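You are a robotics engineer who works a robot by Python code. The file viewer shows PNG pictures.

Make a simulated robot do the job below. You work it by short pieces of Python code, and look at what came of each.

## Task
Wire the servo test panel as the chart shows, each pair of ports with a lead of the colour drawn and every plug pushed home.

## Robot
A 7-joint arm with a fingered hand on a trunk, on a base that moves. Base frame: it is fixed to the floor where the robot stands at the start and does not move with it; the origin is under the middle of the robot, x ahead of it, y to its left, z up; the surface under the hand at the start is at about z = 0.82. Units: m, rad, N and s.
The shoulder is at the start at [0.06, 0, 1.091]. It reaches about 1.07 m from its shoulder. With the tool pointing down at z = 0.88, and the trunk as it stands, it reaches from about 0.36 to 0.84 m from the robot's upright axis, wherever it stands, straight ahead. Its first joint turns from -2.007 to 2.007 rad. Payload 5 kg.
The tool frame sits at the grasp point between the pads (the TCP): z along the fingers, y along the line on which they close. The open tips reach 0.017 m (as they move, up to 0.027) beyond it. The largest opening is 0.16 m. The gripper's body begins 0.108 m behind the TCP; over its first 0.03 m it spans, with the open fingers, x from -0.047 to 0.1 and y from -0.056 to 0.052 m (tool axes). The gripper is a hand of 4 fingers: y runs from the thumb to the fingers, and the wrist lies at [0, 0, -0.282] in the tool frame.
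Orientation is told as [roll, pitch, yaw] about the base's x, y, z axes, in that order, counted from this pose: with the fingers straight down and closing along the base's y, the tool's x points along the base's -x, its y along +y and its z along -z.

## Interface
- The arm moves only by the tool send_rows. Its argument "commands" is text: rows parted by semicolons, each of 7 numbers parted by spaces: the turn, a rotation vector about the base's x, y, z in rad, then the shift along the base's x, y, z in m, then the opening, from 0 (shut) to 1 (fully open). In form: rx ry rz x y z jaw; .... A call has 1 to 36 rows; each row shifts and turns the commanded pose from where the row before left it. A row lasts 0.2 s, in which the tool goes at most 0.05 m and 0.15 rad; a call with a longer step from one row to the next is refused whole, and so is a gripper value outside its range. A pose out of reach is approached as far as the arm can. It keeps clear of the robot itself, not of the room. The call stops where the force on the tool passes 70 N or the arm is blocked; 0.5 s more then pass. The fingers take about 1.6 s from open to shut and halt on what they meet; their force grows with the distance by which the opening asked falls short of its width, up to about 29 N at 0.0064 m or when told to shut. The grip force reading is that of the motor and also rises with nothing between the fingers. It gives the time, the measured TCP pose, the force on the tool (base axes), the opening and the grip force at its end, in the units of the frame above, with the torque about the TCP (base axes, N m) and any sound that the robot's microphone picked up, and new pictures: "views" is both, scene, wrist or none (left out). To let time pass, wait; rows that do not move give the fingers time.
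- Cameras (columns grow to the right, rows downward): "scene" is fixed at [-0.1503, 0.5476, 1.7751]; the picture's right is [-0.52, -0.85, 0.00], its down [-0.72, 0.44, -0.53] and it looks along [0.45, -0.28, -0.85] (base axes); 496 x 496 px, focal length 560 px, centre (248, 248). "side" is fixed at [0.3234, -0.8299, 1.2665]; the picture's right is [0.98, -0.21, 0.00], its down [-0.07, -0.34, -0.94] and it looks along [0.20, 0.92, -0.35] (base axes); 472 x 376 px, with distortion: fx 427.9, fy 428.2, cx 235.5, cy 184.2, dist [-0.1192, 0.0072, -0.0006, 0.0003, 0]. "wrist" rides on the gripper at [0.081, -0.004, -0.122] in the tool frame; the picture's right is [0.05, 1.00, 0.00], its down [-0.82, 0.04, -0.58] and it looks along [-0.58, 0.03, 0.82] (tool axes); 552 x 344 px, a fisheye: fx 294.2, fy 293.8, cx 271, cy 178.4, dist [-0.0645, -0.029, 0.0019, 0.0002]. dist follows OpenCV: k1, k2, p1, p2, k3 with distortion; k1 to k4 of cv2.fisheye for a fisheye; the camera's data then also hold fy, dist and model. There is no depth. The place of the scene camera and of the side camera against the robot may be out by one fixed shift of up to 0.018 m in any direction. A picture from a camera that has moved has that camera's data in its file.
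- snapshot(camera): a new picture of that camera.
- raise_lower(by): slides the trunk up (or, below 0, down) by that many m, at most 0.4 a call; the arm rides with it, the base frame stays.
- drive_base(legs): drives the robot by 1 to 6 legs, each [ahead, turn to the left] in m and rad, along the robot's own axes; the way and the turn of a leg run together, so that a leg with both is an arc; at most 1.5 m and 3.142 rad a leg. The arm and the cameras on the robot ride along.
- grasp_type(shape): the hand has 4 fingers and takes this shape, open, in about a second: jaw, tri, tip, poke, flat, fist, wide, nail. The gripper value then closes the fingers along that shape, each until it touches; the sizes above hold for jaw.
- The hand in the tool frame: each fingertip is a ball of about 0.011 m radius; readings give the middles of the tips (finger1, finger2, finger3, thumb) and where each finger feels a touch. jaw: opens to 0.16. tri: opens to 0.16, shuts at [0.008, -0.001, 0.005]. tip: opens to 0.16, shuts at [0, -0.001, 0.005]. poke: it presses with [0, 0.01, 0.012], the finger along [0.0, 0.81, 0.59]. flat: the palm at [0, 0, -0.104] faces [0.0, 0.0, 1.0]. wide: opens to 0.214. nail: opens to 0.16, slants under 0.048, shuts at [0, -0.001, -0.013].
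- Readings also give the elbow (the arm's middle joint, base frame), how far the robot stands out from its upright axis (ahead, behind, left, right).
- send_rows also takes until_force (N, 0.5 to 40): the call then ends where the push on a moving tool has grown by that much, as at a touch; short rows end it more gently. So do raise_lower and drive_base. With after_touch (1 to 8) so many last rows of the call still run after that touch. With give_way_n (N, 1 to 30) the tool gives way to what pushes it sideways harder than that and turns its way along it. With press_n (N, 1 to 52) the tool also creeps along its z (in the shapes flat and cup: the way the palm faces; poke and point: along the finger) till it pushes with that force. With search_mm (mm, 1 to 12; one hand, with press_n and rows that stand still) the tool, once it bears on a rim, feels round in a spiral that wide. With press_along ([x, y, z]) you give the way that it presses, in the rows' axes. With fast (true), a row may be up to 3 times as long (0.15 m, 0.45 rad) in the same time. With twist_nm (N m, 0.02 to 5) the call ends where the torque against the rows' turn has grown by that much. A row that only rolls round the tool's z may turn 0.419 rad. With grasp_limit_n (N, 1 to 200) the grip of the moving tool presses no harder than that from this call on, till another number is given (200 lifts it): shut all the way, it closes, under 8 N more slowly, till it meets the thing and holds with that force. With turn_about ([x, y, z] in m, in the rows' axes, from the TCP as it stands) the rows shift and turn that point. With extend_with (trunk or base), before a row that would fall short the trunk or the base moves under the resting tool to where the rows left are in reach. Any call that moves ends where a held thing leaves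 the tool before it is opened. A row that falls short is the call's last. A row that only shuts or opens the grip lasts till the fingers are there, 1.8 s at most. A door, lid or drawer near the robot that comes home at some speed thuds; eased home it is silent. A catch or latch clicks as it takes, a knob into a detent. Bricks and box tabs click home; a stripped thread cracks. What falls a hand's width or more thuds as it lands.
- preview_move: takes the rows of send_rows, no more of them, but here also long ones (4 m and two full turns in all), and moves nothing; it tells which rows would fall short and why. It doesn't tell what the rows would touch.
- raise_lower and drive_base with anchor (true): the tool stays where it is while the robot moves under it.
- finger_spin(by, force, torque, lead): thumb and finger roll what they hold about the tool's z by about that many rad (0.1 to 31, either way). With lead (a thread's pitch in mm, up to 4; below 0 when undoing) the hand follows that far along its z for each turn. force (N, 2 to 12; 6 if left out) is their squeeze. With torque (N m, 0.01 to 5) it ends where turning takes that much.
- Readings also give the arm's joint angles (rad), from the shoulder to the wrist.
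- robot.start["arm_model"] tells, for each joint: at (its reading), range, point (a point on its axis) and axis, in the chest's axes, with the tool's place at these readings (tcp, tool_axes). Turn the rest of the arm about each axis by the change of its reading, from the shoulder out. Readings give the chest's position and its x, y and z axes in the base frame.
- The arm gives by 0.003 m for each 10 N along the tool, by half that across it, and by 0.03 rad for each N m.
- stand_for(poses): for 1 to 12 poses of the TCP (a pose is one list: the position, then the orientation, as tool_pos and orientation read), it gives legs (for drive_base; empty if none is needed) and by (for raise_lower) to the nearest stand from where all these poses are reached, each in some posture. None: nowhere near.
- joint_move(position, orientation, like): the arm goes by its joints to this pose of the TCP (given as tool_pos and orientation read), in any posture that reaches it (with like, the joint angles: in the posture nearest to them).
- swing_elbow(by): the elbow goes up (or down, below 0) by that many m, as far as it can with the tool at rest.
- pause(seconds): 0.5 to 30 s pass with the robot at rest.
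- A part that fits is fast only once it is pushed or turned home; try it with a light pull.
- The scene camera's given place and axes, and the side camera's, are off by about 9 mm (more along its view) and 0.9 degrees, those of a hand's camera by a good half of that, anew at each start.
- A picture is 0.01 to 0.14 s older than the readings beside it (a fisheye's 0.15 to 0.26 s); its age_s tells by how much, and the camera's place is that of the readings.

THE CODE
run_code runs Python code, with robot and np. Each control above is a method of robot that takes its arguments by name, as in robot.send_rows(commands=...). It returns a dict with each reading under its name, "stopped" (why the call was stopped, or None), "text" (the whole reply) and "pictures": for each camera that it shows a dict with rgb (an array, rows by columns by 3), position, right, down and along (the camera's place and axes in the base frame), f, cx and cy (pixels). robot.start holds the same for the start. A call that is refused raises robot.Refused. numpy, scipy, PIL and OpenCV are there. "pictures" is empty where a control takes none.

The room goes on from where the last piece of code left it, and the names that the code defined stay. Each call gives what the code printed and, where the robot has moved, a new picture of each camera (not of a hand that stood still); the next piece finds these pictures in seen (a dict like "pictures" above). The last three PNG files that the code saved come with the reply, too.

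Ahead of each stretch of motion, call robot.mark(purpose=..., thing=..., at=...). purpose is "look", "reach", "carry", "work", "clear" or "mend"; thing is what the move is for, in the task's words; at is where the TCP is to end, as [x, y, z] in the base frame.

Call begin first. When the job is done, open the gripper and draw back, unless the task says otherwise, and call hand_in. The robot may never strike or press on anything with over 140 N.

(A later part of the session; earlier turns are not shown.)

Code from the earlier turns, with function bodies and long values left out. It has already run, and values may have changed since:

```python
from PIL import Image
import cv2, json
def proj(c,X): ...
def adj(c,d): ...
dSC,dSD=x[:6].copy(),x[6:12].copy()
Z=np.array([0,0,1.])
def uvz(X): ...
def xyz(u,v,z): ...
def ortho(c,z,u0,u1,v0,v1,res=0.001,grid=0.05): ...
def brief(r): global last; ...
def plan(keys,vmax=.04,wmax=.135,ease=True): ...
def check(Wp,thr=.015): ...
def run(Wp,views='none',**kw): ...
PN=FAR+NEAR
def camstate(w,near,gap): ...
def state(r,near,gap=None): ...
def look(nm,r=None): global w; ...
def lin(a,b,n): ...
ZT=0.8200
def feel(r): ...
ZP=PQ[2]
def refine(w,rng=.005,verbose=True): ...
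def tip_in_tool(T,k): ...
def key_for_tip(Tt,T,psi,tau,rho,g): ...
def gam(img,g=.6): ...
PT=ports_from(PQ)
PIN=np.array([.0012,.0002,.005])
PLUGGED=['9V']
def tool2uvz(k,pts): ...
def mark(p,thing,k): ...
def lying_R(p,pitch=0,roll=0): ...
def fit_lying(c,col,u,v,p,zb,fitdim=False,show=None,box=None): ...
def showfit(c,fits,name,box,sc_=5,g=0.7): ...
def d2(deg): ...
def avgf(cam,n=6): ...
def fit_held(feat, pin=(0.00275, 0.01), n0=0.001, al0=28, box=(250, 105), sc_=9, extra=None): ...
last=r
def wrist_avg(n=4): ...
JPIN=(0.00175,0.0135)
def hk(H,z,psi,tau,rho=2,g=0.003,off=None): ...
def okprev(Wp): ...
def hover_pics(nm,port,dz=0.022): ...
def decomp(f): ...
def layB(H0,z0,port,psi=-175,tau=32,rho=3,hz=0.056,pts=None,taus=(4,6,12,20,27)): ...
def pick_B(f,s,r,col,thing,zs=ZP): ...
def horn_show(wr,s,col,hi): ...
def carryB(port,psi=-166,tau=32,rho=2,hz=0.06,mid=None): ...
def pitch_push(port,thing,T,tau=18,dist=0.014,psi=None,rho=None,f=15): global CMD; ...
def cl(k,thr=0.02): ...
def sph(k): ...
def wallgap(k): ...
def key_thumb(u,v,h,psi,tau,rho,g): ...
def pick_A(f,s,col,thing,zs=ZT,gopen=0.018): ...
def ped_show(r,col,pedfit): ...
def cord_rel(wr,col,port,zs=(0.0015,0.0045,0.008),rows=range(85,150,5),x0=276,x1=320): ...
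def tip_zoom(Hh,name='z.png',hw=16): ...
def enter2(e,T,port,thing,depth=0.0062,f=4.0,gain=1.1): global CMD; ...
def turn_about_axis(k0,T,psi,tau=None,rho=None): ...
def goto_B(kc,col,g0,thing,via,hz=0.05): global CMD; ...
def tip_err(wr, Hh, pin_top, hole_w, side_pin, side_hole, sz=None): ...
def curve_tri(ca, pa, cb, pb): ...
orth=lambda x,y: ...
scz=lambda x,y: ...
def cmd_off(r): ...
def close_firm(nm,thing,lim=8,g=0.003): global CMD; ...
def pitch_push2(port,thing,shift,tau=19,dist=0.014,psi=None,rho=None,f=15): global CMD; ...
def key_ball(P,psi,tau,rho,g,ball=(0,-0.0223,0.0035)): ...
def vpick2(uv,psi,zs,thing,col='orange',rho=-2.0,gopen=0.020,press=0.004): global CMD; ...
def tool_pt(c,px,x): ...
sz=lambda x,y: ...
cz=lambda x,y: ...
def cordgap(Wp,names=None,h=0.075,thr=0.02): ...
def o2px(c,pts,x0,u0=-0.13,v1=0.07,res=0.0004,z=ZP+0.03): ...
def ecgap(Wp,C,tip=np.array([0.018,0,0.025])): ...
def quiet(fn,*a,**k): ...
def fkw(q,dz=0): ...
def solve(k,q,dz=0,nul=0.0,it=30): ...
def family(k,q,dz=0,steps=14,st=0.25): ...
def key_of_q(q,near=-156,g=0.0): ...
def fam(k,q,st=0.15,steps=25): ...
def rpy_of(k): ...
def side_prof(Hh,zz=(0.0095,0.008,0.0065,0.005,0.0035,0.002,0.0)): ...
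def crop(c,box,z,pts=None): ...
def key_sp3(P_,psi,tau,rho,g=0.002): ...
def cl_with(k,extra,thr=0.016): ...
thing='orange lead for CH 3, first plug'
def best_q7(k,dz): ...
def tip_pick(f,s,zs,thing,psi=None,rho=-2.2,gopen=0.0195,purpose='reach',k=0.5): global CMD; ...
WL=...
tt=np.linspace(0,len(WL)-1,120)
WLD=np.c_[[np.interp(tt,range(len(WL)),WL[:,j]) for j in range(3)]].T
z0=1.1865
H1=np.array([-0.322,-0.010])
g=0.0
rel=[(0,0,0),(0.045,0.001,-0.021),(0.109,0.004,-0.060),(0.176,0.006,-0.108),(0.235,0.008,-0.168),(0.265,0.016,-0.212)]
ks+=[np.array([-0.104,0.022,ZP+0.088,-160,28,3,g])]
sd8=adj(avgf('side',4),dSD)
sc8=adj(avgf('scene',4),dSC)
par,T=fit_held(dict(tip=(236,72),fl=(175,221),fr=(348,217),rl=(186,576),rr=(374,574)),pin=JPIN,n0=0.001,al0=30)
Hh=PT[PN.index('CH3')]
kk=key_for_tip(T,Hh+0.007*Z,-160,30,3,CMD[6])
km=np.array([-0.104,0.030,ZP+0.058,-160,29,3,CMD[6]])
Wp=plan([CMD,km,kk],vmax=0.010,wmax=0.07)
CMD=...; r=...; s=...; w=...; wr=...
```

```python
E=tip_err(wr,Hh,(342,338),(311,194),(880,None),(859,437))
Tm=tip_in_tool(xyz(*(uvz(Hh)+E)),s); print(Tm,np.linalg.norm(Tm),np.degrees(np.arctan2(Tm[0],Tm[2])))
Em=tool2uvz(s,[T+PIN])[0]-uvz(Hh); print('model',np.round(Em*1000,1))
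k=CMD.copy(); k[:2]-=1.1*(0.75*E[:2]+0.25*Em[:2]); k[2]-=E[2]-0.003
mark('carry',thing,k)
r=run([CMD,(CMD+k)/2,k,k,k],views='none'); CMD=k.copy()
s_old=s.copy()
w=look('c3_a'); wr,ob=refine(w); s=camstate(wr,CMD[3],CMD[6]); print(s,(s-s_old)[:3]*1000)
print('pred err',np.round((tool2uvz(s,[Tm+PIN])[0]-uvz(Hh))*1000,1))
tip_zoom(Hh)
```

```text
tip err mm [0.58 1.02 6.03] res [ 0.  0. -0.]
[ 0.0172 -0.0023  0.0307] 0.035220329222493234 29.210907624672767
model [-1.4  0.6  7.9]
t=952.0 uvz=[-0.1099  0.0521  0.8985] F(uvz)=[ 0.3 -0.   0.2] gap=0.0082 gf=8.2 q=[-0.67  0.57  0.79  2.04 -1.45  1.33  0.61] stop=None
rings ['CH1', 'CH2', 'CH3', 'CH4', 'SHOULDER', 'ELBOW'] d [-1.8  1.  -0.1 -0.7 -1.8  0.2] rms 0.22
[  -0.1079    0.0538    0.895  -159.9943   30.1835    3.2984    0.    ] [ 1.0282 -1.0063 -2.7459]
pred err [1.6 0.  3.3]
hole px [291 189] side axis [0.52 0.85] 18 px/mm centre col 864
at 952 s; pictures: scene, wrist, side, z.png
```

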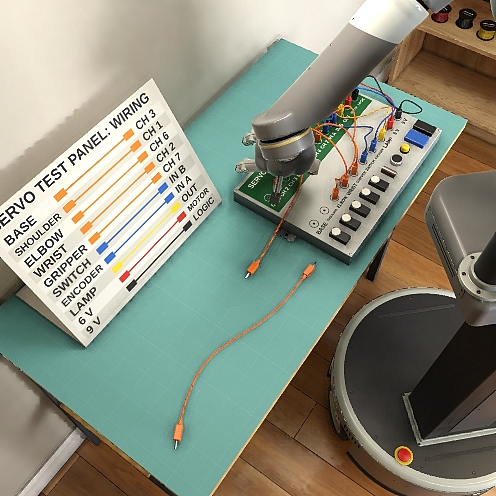

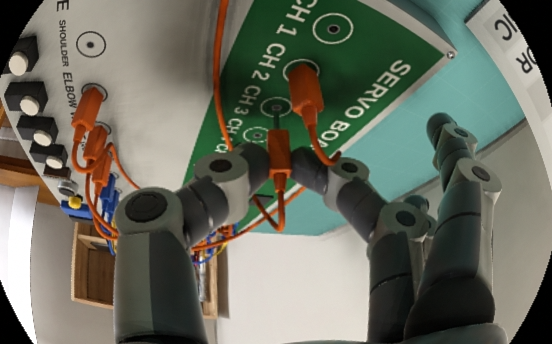

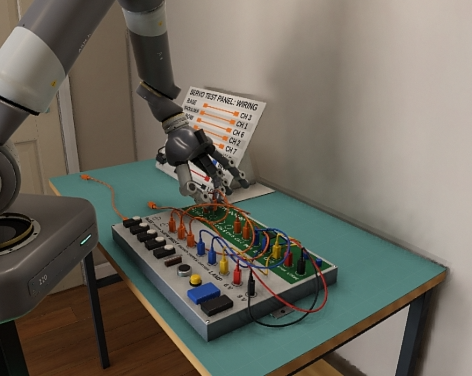

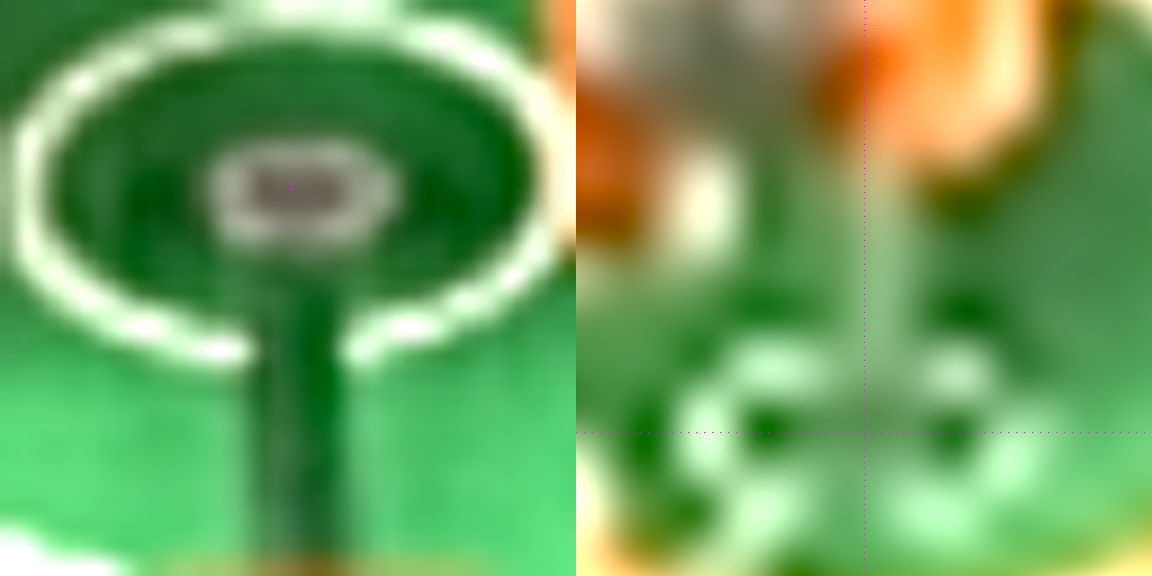

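```python
T=0.6*Tm+0.4*T
r,w,wr,s,dep=enter2(np.array([0.0008,0.0001,0.003]),T,'CH3',thing,depth=0.006,f=3.0)
print(cmd_off(r),s)
```

```text
t=954.5 uvz=[-0.1102  0.0529  0.8906] F(uvz)=[ 0.6 -0.1  2. ] gap=0.0079 gf=12.9 q=[-0.67  0.6   0.8   2.04 -1.47  1.34  0.63] stop=None
rings ['CH1', 'CH3', 'SHOULDER', 'ELBOW'] d [-0.9 -0.2 -0.  -0.2 -2.8 -2.3] rms 0.13
tip depth mm 4.5 []
['moment: [0.0, -0.02, -0.03]', 'fingertips: [[0.0298, 0.0941, 0.0051], [-0.0002, 0.0145, 0.0059], [-0.0296, 0.095, 0.005], [0.0002, -0.0159, 0.004]]', 'touch: [-, [-0.0003, 0.006, 0.0049], -, [0.0001, -0.0063, 0.0044]]', "joints allow a turn about the tool's z of: [2.443, -3.491]"]
[0.0002 0.0005 0.0004] [  -0.1091    0.0542    0.8864 -160.1452   30.2076    3.1837    0.    ]
at 955 s; pictures: scene, wrist, side, w.png
```

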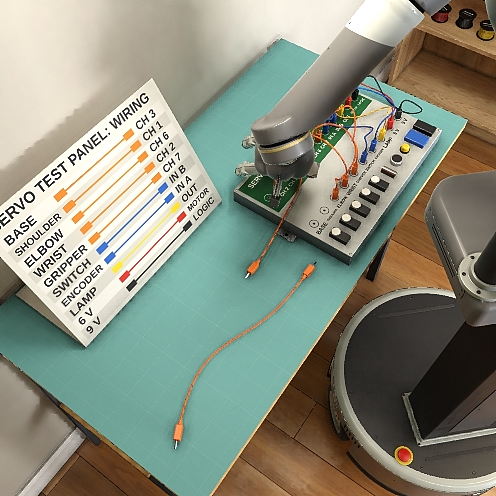

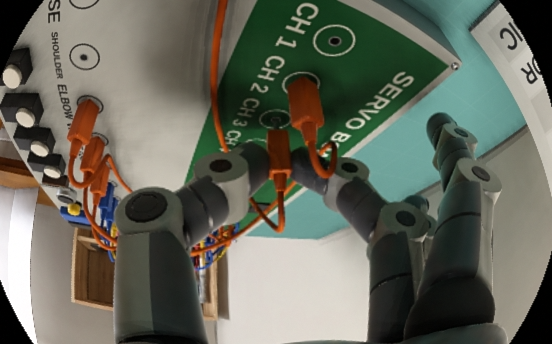

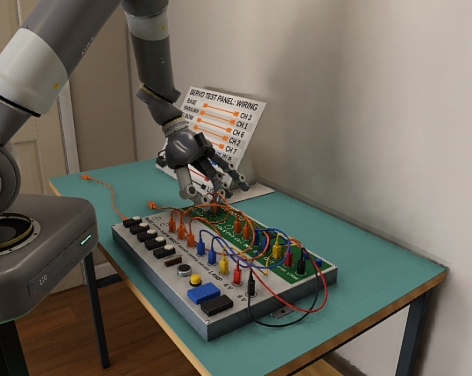

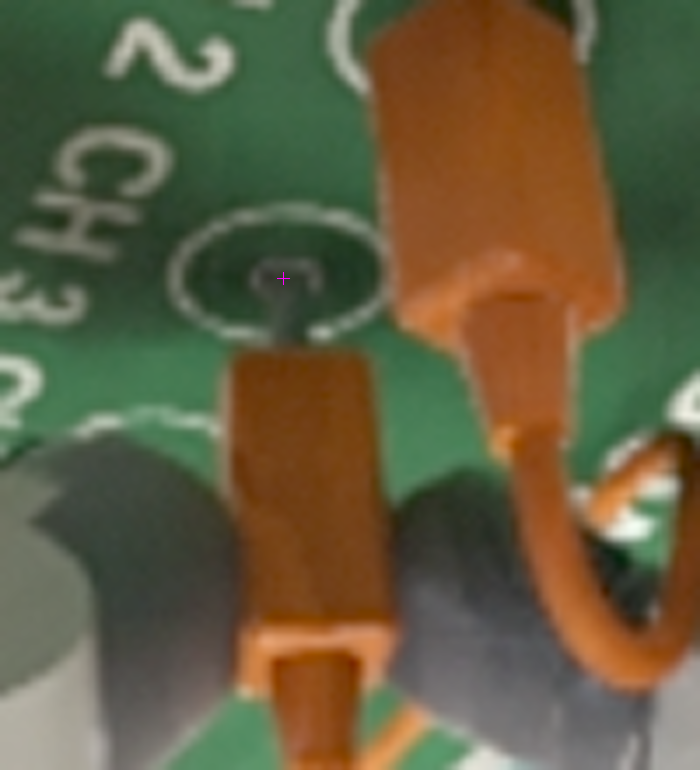

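```python
out=pitch_push2('CH3',thing,np.array([-0.0002,-0.0002]),tau=27,dist=0.0150,rho=2,f=15)
```

```text
rows 1 tight: {'fing/panel': (9, 0), 'fing/CH2': (13, 0), 'thumb/panel': (8, 0), 'f2d/CH2': (12, 0), 'sp1/panel': (2, 0)}
every row is in reach
t=955.2 uvz=[-0.1103  0.0524  0.889 ] F(uvz)=[0.9 0.3 1. ] gap=0.0079 gf=14.7 q=[-0.62  0.6   0.82  2.03 -1.42  1.3   0.58] stop=None
['moment: [-0.01, -0.01, 0.01]', 'fingertips: [[0.0298, 0.0941, 0.0051], [-0.0002, 0.0145, 0.0059], [-0.0304, 0.0939, 0.0048], [0.0002, -0.0159, 0.004]]', 'touch: [-, [0.0004, 0.0056, 0.0051], -, [0.0001, -0.0061, 0.0037]]', "joints allow a turn about the tool's z of: [2.443, -3.491]"]
t=958.3 uvz=[-0.1112  0.0522  0.8805] F(uvz)=[ 2.  -0.4  3.5] gap=0.0086 gf=16.4 q=[-0.64  0.62  0.81  2.04 -1.44  1.29  0.61] stop=stopped in row 11: the force on the tool changed by as much as was asked; the commanded pose now lies on the row's line, as far along as the tool got
['moment: [-0.02, -0.01, -0.01]', 'fingertips: [[0.0297, 0.0946, 0.0036], [-0.0006, 0.0133, 0.0056], [-0.0304, 0.0939, 0.0048], [-0.0004, -0.0154, 0.0031]]', 'touch: [-, [-0.0003, 0.0065, 0.0053], -, [0.0004, -0.0057, 0.0043]]', "joints allow a turn about the tool's z of: [2.443, -3.491]"]
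rings ['CH1', 'CH2', 'SHOULDER', 'ELBOW'] d [-0.4 -1.3  0.6 -0.1 -1.6 -0.9] rms 0.12
['heard: snap'] pinch h mm 19.3 cmd-act -2.3 tip depth None
at 958 s; pictures: scene, wrist, side, w.png, t.png
```

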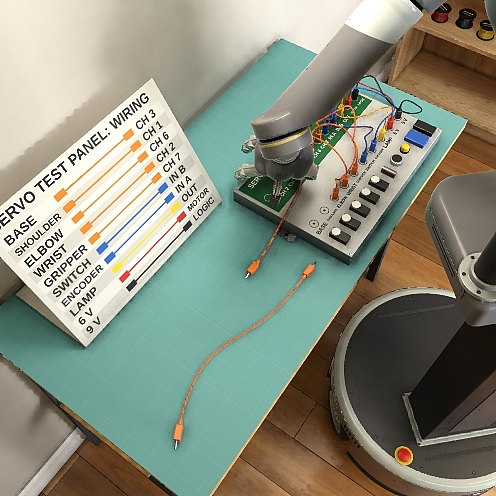

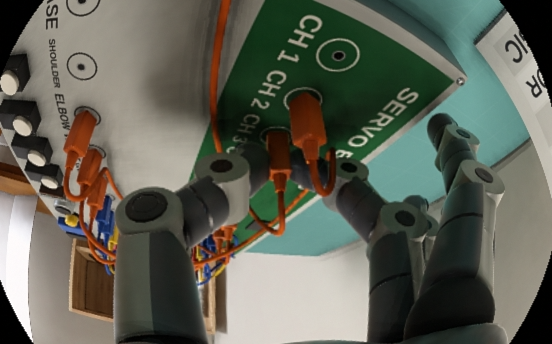

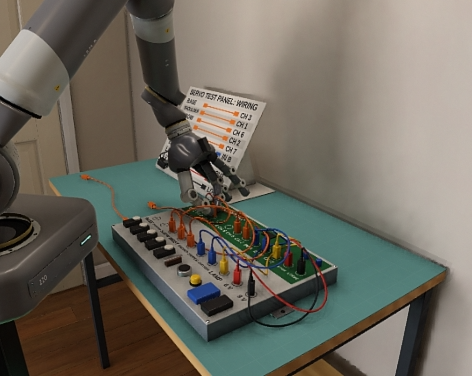

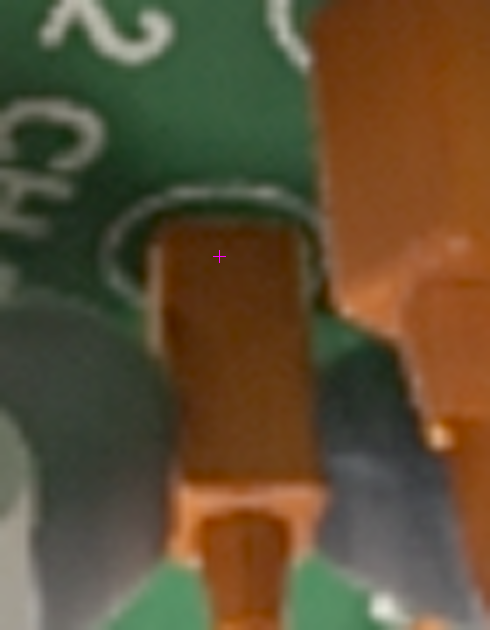

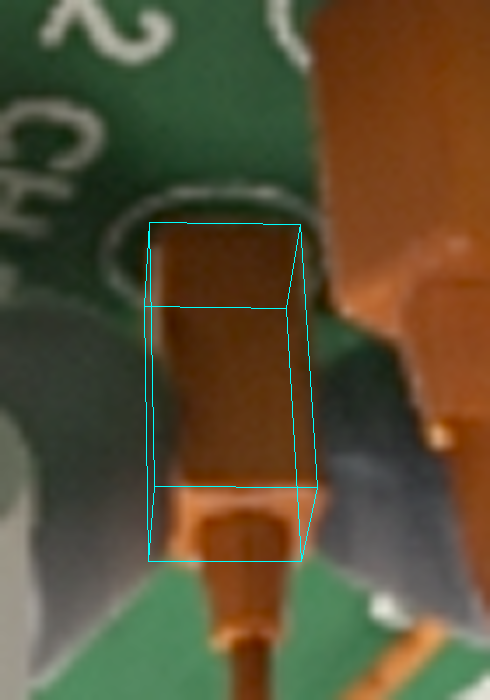

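```python
if 'CH3' not in PLUGGED: PLUGGED.append('CH3')
CMD[:3]+=cmd_off(last)
ka=CMD.copy(); ka[2]+=0.002; kb=ka.copy(); kb[6]=0.022
kc=kb.copy(); kc[:2]+=0.008*d2(kb[3]); kc[2]+=0.024
kd=kb.copy(); kd[:2]+=0.022*d2(kb[3]); kd[2]+=0.056; kd[4]=24
ke=np.array([-0.165,0.025,ZP+0.105,-155,18,0,0.022])
Wp=plan([kb,kc,kd,ke],vmax=0.02,wmax=0.12); check(Wp); cordgap(Wp,['CH2','CH3'],h=0.05)
if okprev([CMD,ka,kb]+list(Wp[1:])):
    mark('clear',thing,ke)
    r=run([CMD,ka,kb]+list(Wp[1:]),views='wrist'); CMD=ke.copy(); feel(r)
    sd8=adj(avgf('side',4),dSD); sc8=adj(avgf('scene',4),dSC)
    Image.fromarray(np.hstack([crop(sc8,(220,110,400,290),4),crop(sd8,(110,110,290,290),4)])).save('t.png')
    print(fit_lying(sc8,'orange',-0.265,-0.10,0,ZT),fit_lying(sc8,'orange',-0.305,-0.01,-175,ZT))
    Image.fromarray(gam(ortho(sc8,ZT+0.006,-0.75,-0.05,-0.22,0.18,0.0007,0.05),0.8)).save('o.png')
```

```text
rows 8 tight: {'fing/panel': (9, 0), 'fing/CH2': (8, 2), 'fing/CH3': (2, 1), 'thumb/panel': (8, 0), 'thumb/CH3': (4, 0)}
cords: {'fing/CH2': (9, 3), 'fing/CH3': (8, 1), 'thumb/CH3': (9, 1), 'f2d/CH2': (18, 2)}
every row is in reach
t=961.3 uvz=[-0.1658  0.0244  0.9654] F(uvz)=[ 0.8  0.3 -0.1] gap=0.0219 gf=0.0 q=[-0.5   0.46  1.02  1.98 -1.15  1.34  0.29] stop=None
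['moment: [-0.02, -0.01, 0.01]', 'fingertips: [[0.0298, 0.125, -0.0154], [-0.0001, 0.0213, 0.0065], [-0.0293, 0.123, -0.0154], [0.0002, -0.0237, 0.0044]]', "joints allow a turn about the tool's z of: [2.793, -3.316]"]
(array([-0.2621, -0.1034, -2.848 ,  0.024 ,  0.012 ]), 0.14585163404828932) (array([  -0.3198,   -0.0082, -179.9729,    0.024 ,    0.012 ]), 0.10479325714815092)
code42:20: RuntimeWarning: invalid value encountered in power
  def gam(img,g=.6): return np.clip((img.astype(float)/255)**g*255,0,255).astype(np.uint8)
code42:20: RuntimeWarning: invalid value encountered in cast
  def gam(img,g=.6): return np.clip((img.astype(float)/255)**g*255,0,255).astype(np.uint8)
at 961 s; pictures: scene, wrist, side, t.png, o.png
```

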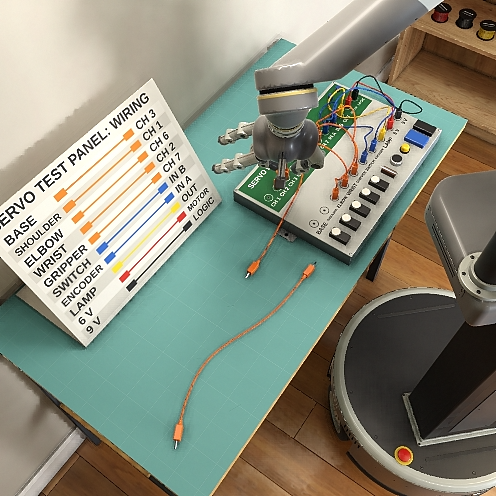

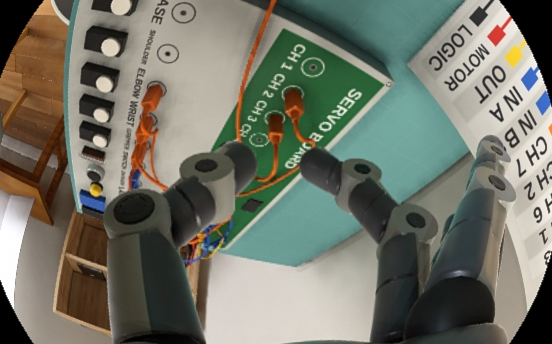

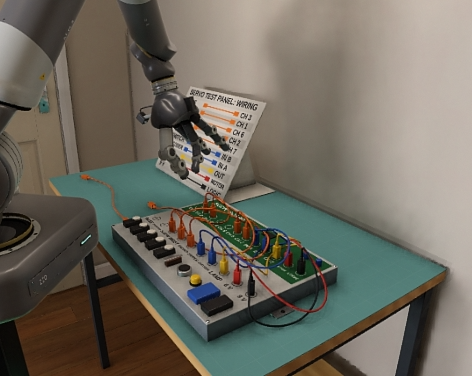

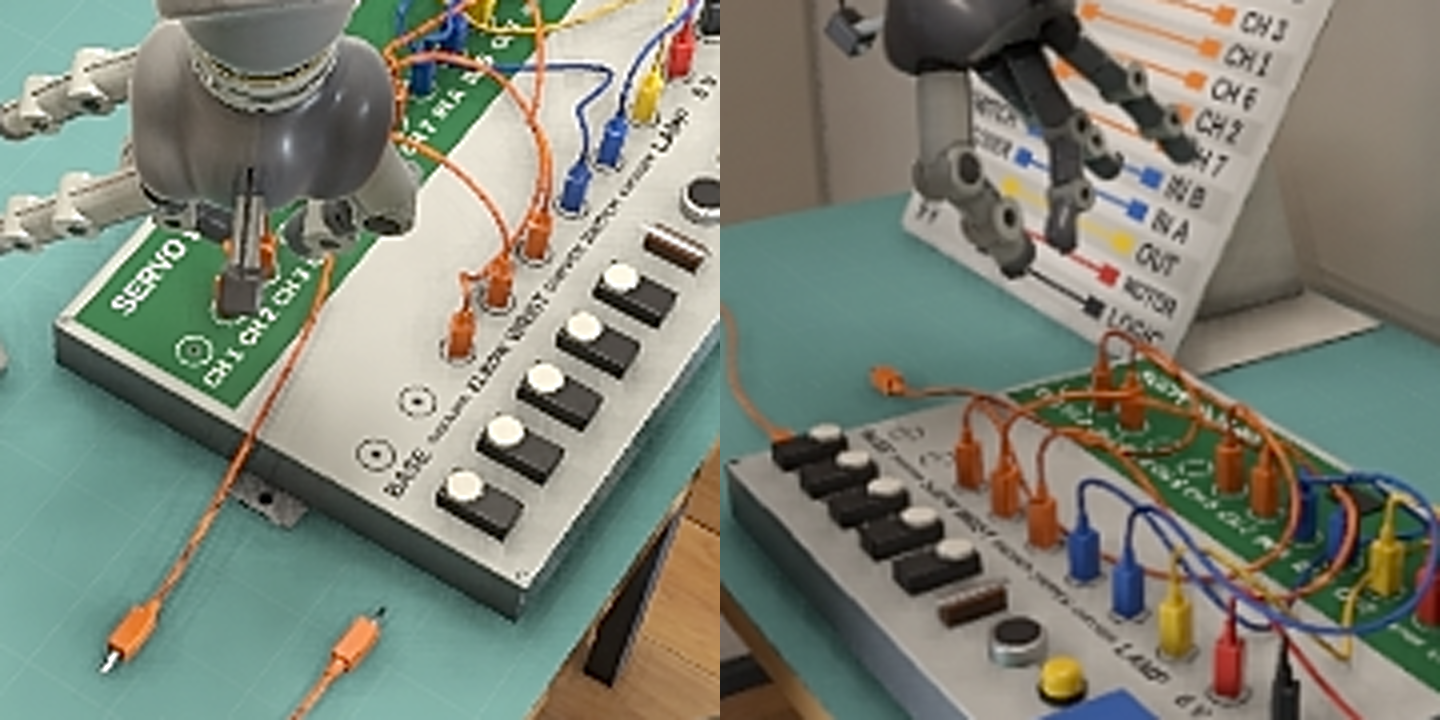

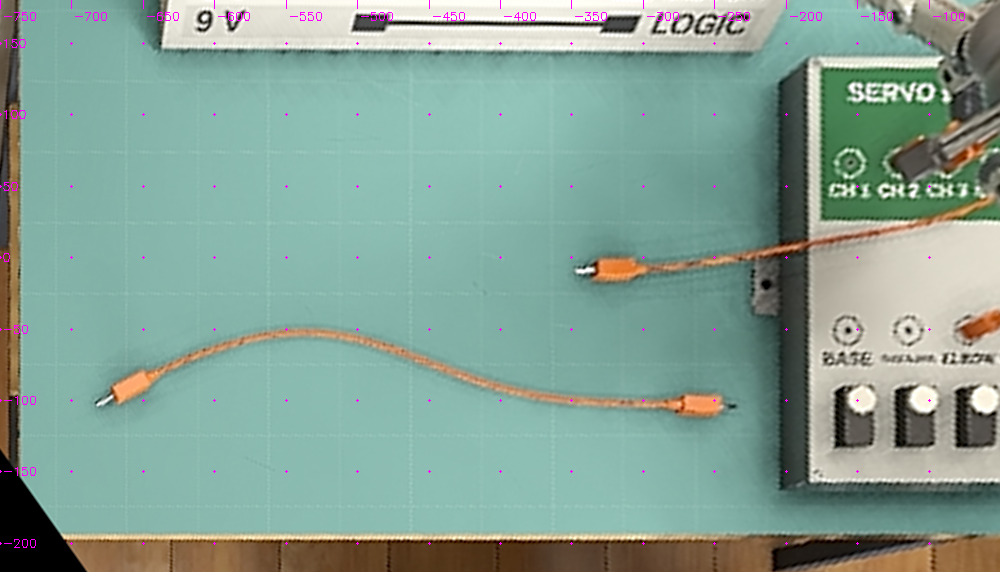

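```python
thing='orange lead for CH 1, first plug'
fA=np.array([-0.2621,-0.1034,-2.8]); ped=np.array([-0.3198,-0.0082,0.0])
kh=np.array([fA[0],fA[1],ZT+0.05,fA[2],0,-1.5,0.021])
ks=[CMD.copy(),np.array([-0.215,-0.02,ZP+0.115,-115,8,-1,0.021]),np.array([-0.262,-0.085,ZP+0.085,-40,0,-1.5,0.021]),kh]
Wp=plan(ks,vmax=0.04,wmax=0.14); check(Wp,0.03); cordgap(Wp); print(okprev(Wp))
kp=kh.copy(); kp[2]=ZT+0.012
for psi,tau,rho in ((0,-60,8),(0,-57,8),(0,-55,7),(6,-58,8),(6,-55,7),(0,-52,7)):
    kq=np.array([ped[0],ped[1],ZT+0.03,psi,0,-1.5,0.007]); kr=np.array([ped[0]-0.005,ped[1],ZT+0.0177,psi,tau,rho,0.015])
    b=best_q7(kr,0.0)
    print(psi,tau,rho,None if b is None else round(b[6],2),cl(kr,0.01),quiet(okprev,list(Wp[::3])+[kp]+list(lin(kp,kq,3))[1:]+list(lin(kq,kr,12))[1:]))
```

```text
rows 21 tight: {}
cords: {}
every row is in reach
True
0 -60 8 -3.08 {'fing/table': 9, 'thumb/table': 4, 'sp3/table': 6} True
0 -57 8 -3.0 {'fing/table': 9, 'thumb/table': 4, 'sp3/table': 8} True
0 -55 7 -2.92 {'fing/table': 8, 'thumb/table': 4, 'sp3/table': 7} True
6 -58 8 -2.98 {'fing/table': 9, 'thumb/table': 4, 'sp3/table': 7} True
6 -55 7 -2.89 {'fing/table': 8, 'thumb/table': 4, 'sp3/table': 7} True
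0 -52 7 -2.85 {'fing/table': 8, 'thumb/table': 4, 'sp3/table': 8} True
at 961 s; pictures: scene, wrist, side
```

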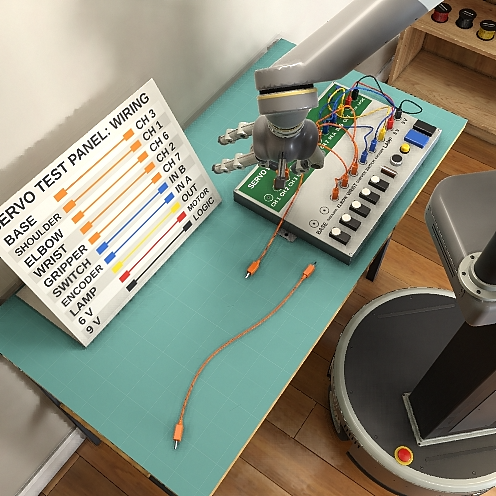

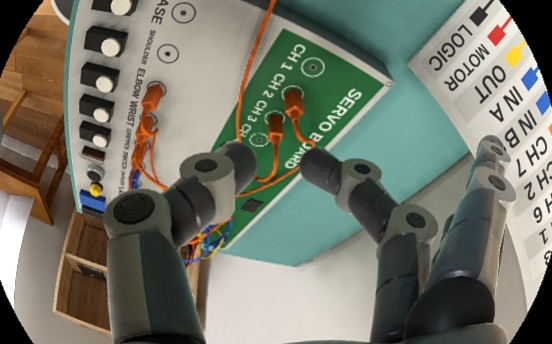

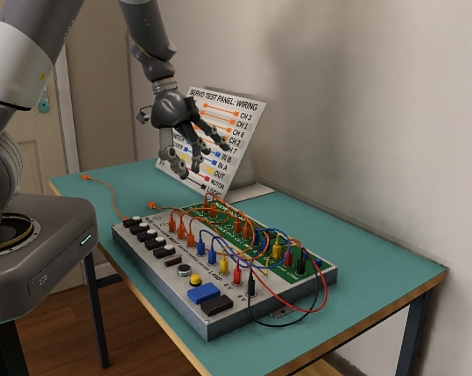

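```python
mark('reach',thing,kh)
r=run(list(Wp)+[kh],views='wrist'); CMD=kh.copy(); feel(r)
if not r['stopped']:
    w=look('A',r); s=camstate(w,CMD[3],CMD[6]); print(s,state(r,CMD[3]))
    f,er=fit_lying(w,'orange',*fA,ZT); print(f,er)
    fp,er2=fit_lying(w,'orange',ped[0],ped[1],180,ZT); print('ped',fp,er2)
    showfit(w,[[xyz(f[0],f[1],ZT+0.006),lying_R(f[2])],[xyz(fp[0],fp[1],ZT+0.006),lying_R(fp[2])]],'w.png',(80,60,370,260),4)
```

```text
t=966.0 uvz=[-0.2613 -0.1027  0.8771] F(uvz)=[-0.3  0.9  0.1] gap=0.0219 gf=0.0 q=[-0.4   0.8   1.36  2.24 -1.35  1.17 -1.82] stop=None
['moment: [0.0, -0.05, -0.01]', 'fingertips: [[0.0298, 0.125, -0.0154], [-0.0001, 0.0213, 0.0065], [-0.0293, 0.123, -0.0154], [0.0002, -0.0237, 0.0044]]', "joints allow a turn about the tool's z of: [5.411, -1.222]"]
[-0.2624 -0.1025  0.8724 -2.5954 -0.0818 -1.3612  0.021 ] [-0.2601 -0.1028  0.8721 -2.5503 -0.0573 -1.4324  0.0219]
[-0.2643 -0.1044 -2.6272  0.024   0.012 ] 0.10239841407874971
ped [ -0.3086  -0.0077 183.6403   0.024    0.012 ] 0.4299912875118534
at 966 s; pictures: scene, wrist, side, w.png
```

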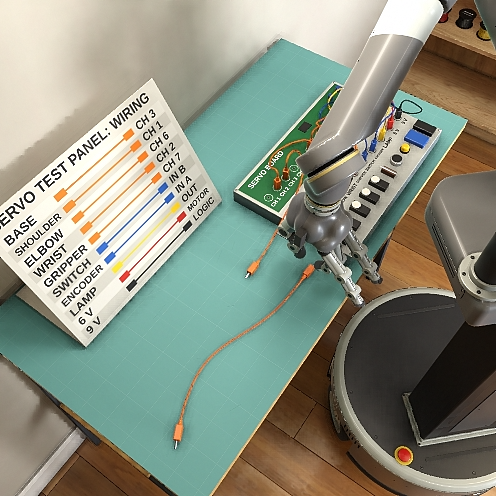

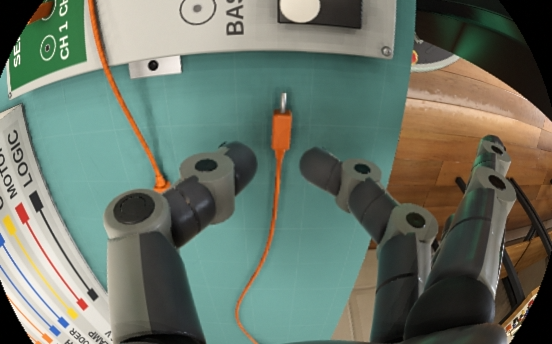

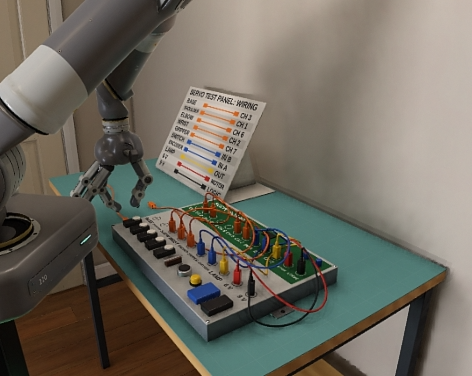

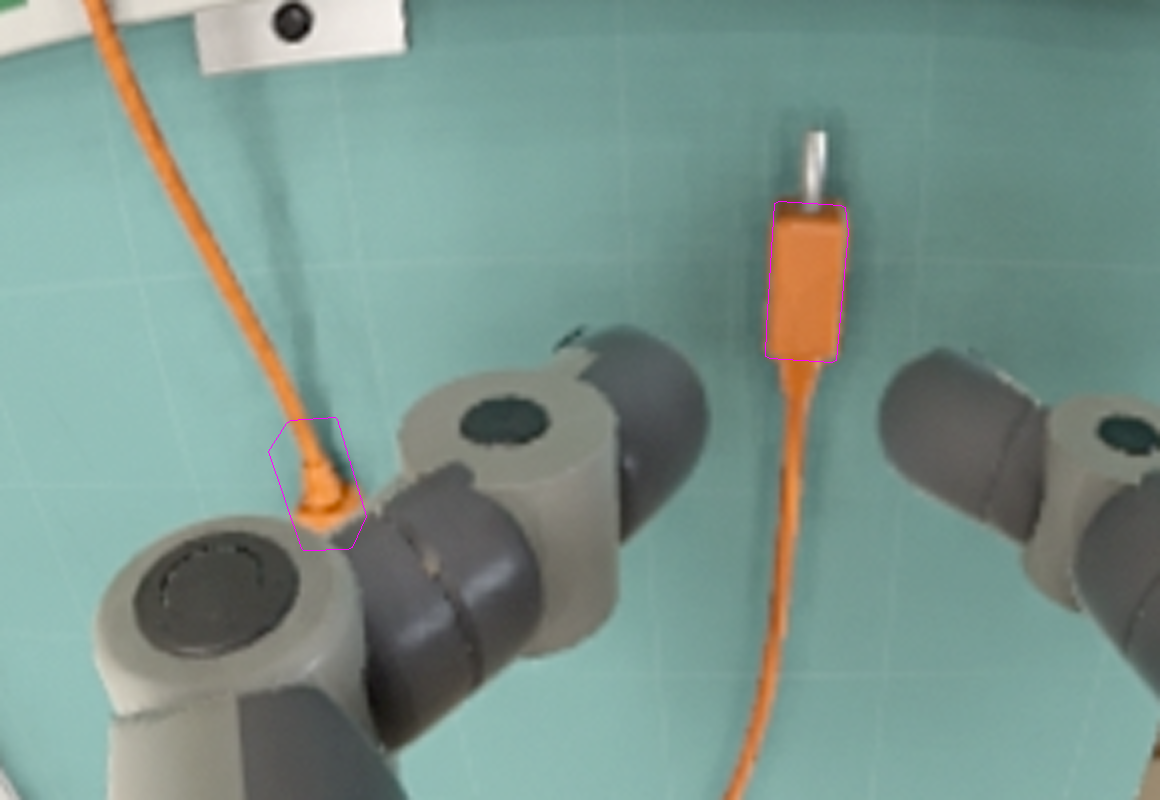

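```python
r,off=tip_pick(f,s,ZT,thing)
sd8=adj(avgf('side',8),dSD); sc8=adj(avgf('scene',8),dSC)
Xp=xyz(-0.3198,-0.0082,ZT+0.006); ims=[]
for c in (sd8,sc8):
    q=proj(c,Xp)[0].astype(int); box=(q[0]-20,q[1]-20,q[0]+20,q[1]+20)
    c2=dict(c); c2['rgb']=np.clip(c['rgb'],0,255).astype(np.uint8)
    showfit(c2,[[Xp,lying_R(180)]],'tmp.png',box,14); ims.append(np.array(Image.open('tmp.png')))
Image.fromarray(np.hstack(ims)).save('t.png')
```

```text
every row is in reach
t=969.8 uvz=[-0.2648 -0.1051  0.8392] F(uvz)=[-0.2 -1.4  1.7] gap=0.0108 gf=5.8 q=[-0.47  0.85  1.26  2.26 -1.44  1.1  -1.71] stop=None
['moment: [-0.02, 0.0, 0.02]', 'fingertips: [[0.0296, 0.098, 0.0032], [0.0009, 0.0146, 0.0054], [-0.0306, 0.0968, 0.003], [0.0003, -0.0154, 0.0033]]', 'touch: [-, [0.0005, 0.0073, 0.0083], -, [-0.0001, -0.006, 0.0052]]', "joints allow a turn about the tool's z of: [5.585, -1.222]"]
[-0.2644 -0.1048  0.8342 -2.5628 -0.0082 -2.0736  0.005 ] [-0.2636 -0.1052  0.8342 -2.6622 -0.1147 -2.0626  0.0108] [-0.2638 -0.1049  0.8319 -2.6272  0.     -2.2     0.005 ]
[-0.2635 -0.1054 -2.0447  0.024   0.012 ] 0.20686003749851845
off [ 0.0008 -0.0006  0.5181]
at 970 s; pictures: scene, wrist, side, w.png, tmp.png, t.png
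```

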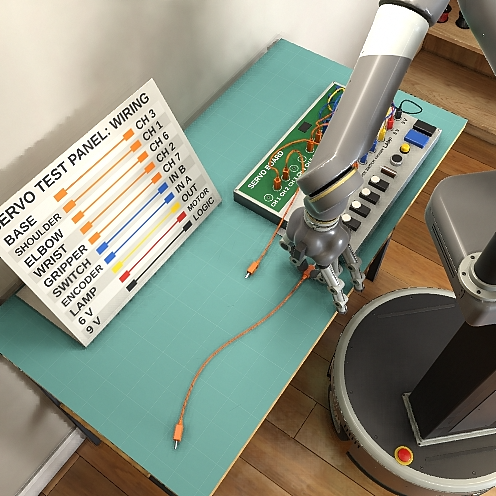

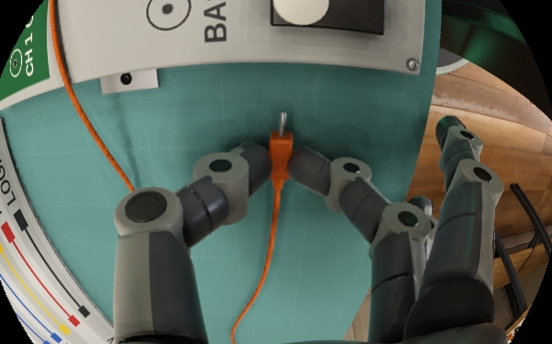

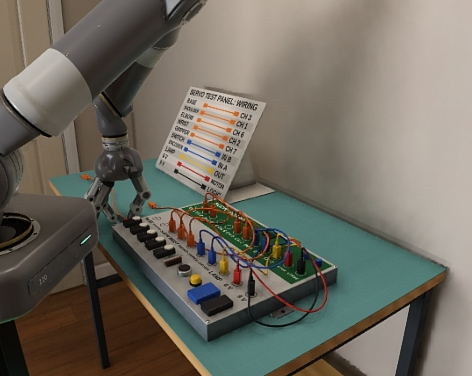

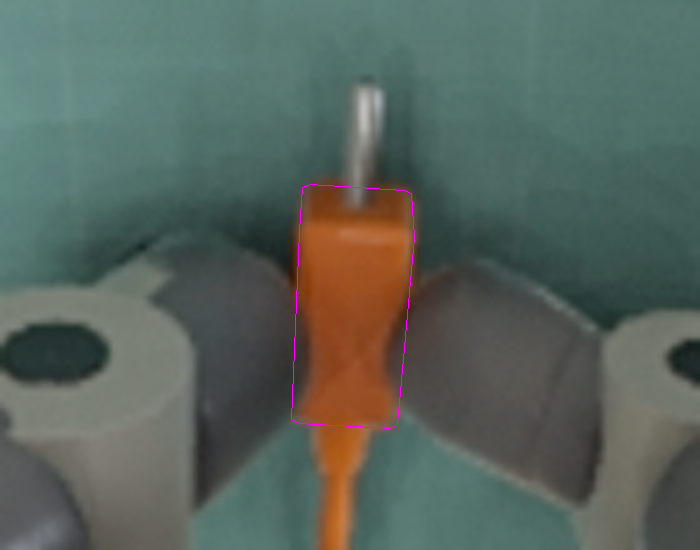

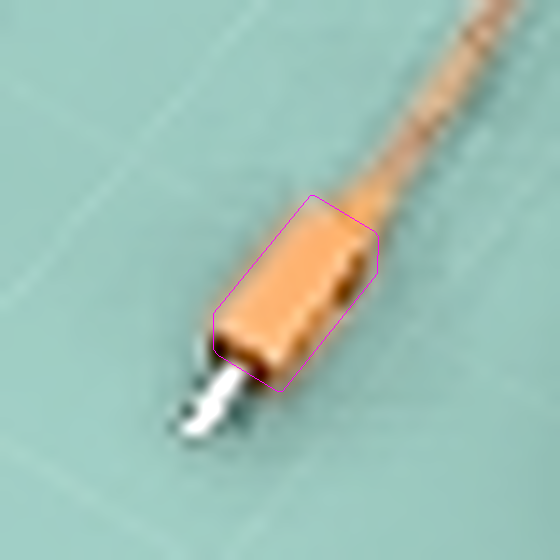

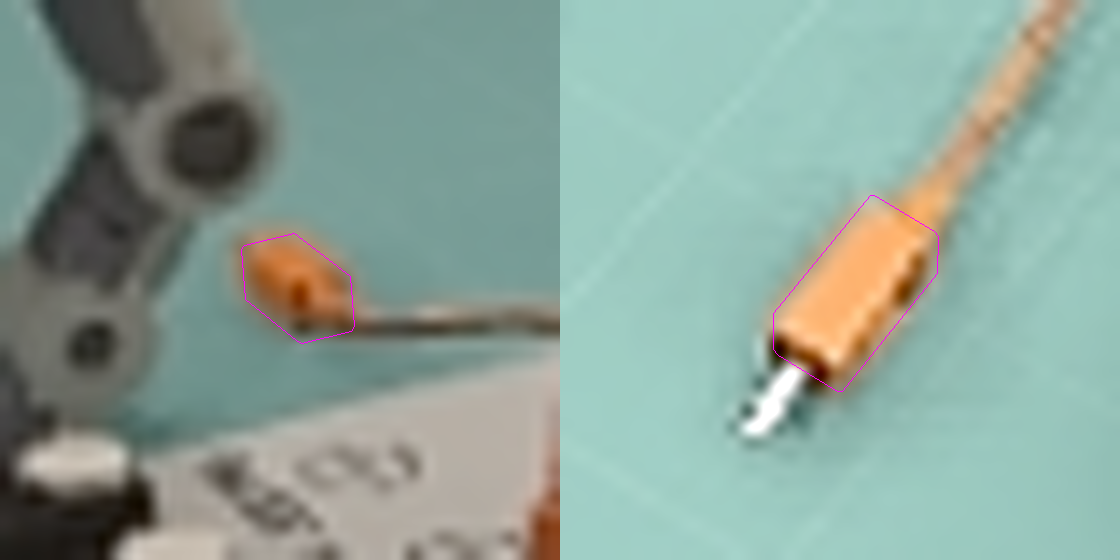

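```python
ped=np.array([-0.3203,-0.0082,0.0]); psi=1.0; g=CMD[6]
cen=ped[:2]+0.0015*d2(ped[2]); uv=cen-off[0]*d2(psi)-off[1]*d2(psi+90)
k1=CMD.copy(); k1[2]+=0.007
h=ZT+0.012+0.0137+0.004
ks=[CMD.copy(),k1,np.array([-0.285,-0.078,h+0.001,0,0,-1.5,g]),np.array([-0.325,-0.025,h+0.003,5,0,-1,g]),np.array([uv[0]-0.014,uv[1]+0.006,h+0.002,4,0,-1,g]),np.array([uv[0],uv[1],h,psi,0,-1,g])]
Wp=list(plan(ks[:5],vmax=0.016,wmax=0.12))+list(plan(ks[4:],vmax=0.008))[1:]; check(Wp)
if okprev(Wp):
    mark('carry',thing,ks[-1])
    r=run(Wp+[ks[-1]],views='wrist',grasp_limit_n=6); CMD=ks[-1].copy(); feel(r)
    if r['stopped']: CMD=state(r,0,g)
    w,s,fc=ped_show(r,'orange',ped)
```

```text
rows 15 tight: {'fing/table': (1, 0), 'thumb/table': (2, 0), 'sp1/table': (2, 0), 'sp3/table': (1, 0)}
every row is in reach
t=971.1 uvz=[-0.2755 -0.0906  0.854 ] F(uvz)=[-0.4 -0.3 -0.1] gap=0.0047 gf=6.0 q=[-0.48  0.84  1.28  2.19 -1.4   1.15 -1.81] stop=stopped in row 4: the held thing left the tool; the commanded pose is now the measured one
['moment: [-0.02, -0.03, 0.01]', 'fingertips: [[0.0298, 0.1171, -0.0095], [0.0003, 0.0079, 0.0037], [-0.03, 0.117, -0.0086], [0.0, -0.0133, 0.0033]]', "joints allow a turn about the tool's z of: [5.585, -1.047]"]
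[-0.2754 -0.0891  0.849  -0.8713 -0.2516 -1.7752  0.005 ] [-0.2743 -0.0906  0.849  -0.9941 -0.3439 -1.7761  0.0047] [-0.2743 -0.0906  0.849  -0.9941 -0.3439 -1.7761  0.005 ]
[-0.2601 -0.0975  2.5103  0.024   0.012 ] 0.3832057688204152
at 971 s; pictures: scene, wrist, side, w.png, w2.png
```

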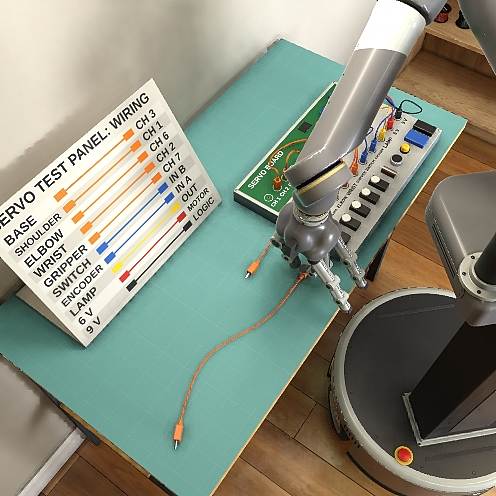

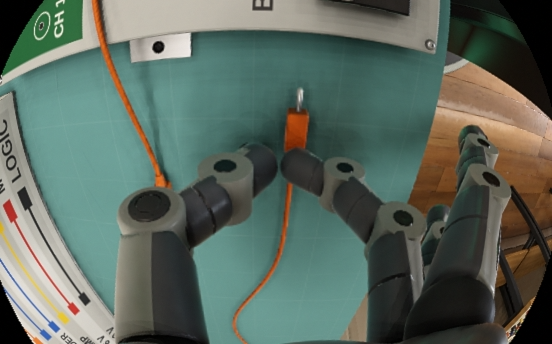

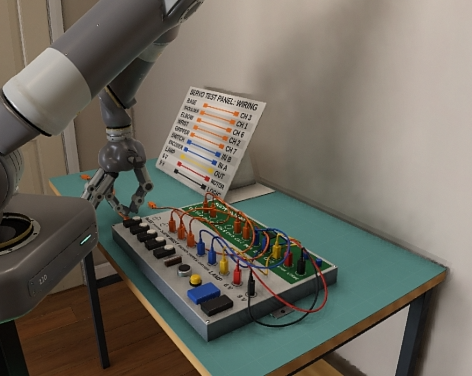

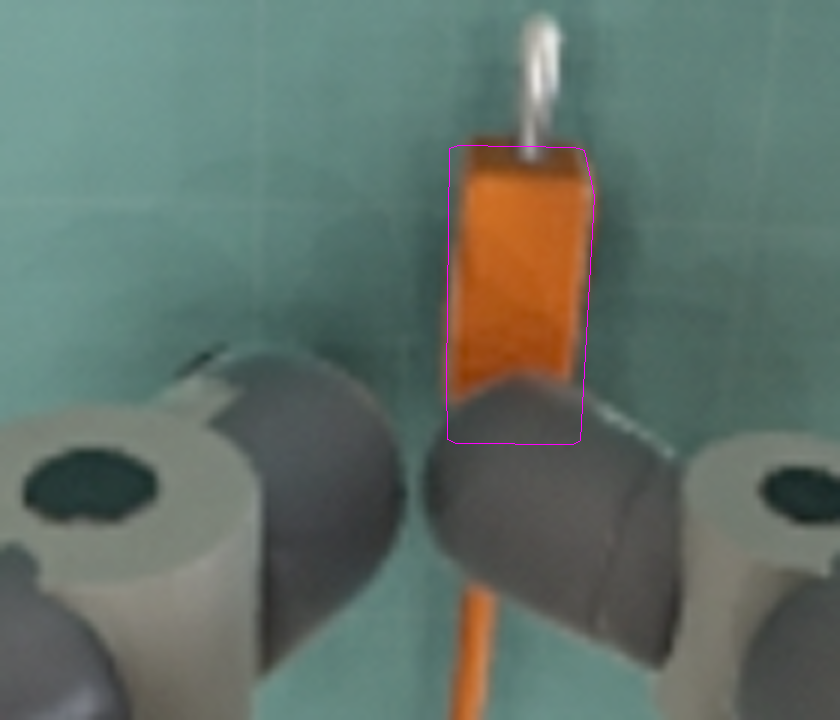

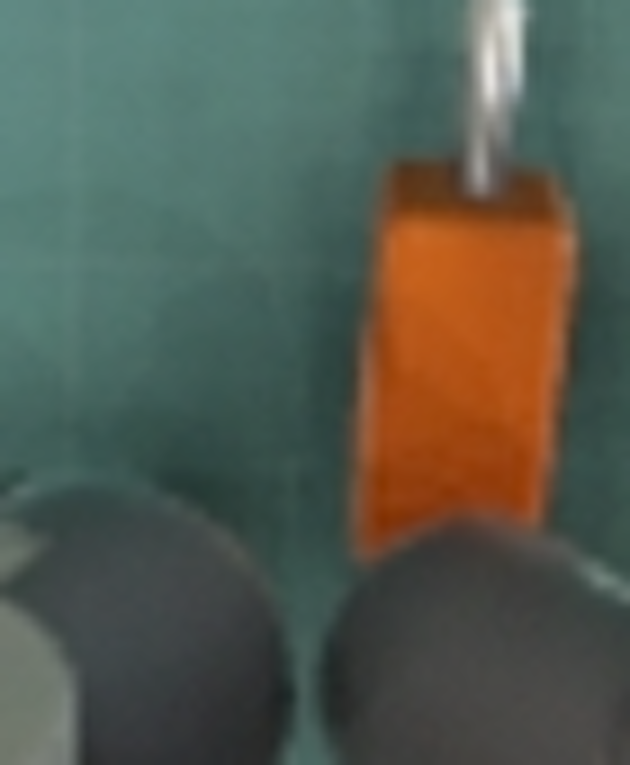

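```python
CMD[:3]+=cmd_off(r)
w=look('drop'); f,er=fit_lying(w,'orange',-0.268,-0.098,0,ZT); print(f,er)
kh=np.array([f[0],f[1],ZT+0.05,f[2],0,0,0.02])
Wp=plan([CMD,kh],vmax=0.015)
mark('mend',thing,kh)
r=run(list(Wp)); CMD=kh.copy()
r=robot.grasp_type(shape='nail'); brief(r); CMD[6]=0.16; feel(r)
w=look('A',r); s=camstate(w,CMD[3],CMD[6]); print(s,state(r,CMD[3]))
f,er=fit_lying(w,'orange',f[0],f[1],f[2],ZT); print(f,er)
fp,er2=fit_lying(w,'orange',ped[0],ped[1],180,ZT); print('ped',fp,er2)
showfit(w,[[xyz(f[0],f[1],ZT+0.006),lying_R(f[2])],[xyz(fp[0],fp[1],ZT+0.006),lying_R(fp[2])]],'w.png',(80,60,370,260),4)
```

```text
[-0.2661 -0.0988 -1.1706  0.024   0.012 ] 0.2838623506228485
t=972.3 uvz=[-0.2671 -0.0995  0.875 ] F(uvz)=[-0.3 -0.1 -0.1] gap=0.0200 gf=0.0 q=[-0.41  0.82  1.35  2.21 -1.33  1.17 -1.87] stop=None
t=973.2 uvz=[-0.2673 -0.0994  0.8749] F(uvz)=[-0.4  0.6 -0.3] gap=0.1590 gf=0.1 q=[-0.41  0.82  1.35  2.21 -1.33  1.17 -1.87] stop=None
['moment: [-0.02, -0.02, 0.01]', 'fingertips: [[0.0295, 0.1242, -0.0153], [-0.0001, 0.0885, 0.0067], [-0.0302, 0.125, -0.0156], [0.0001, -0.0883, 0.0057]]']
[-0.2668 -0.0989  0.8716 -0.8573 -0.0416 -0.3824  0.16  ] [-0.2661 -0.0996  0.8699 -1.0045 -0.0573 -0.2865  0.159 ]
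[-0.2667 -0.0998 -1.4419  0.024   0.012 ] 0.0909905347668405
ped [ -0.3005   0.0127 125.6661   0.024    0.012 ] 0.3022475614315956
at 973 s; pictures: scene, wrist, side, w.png
```

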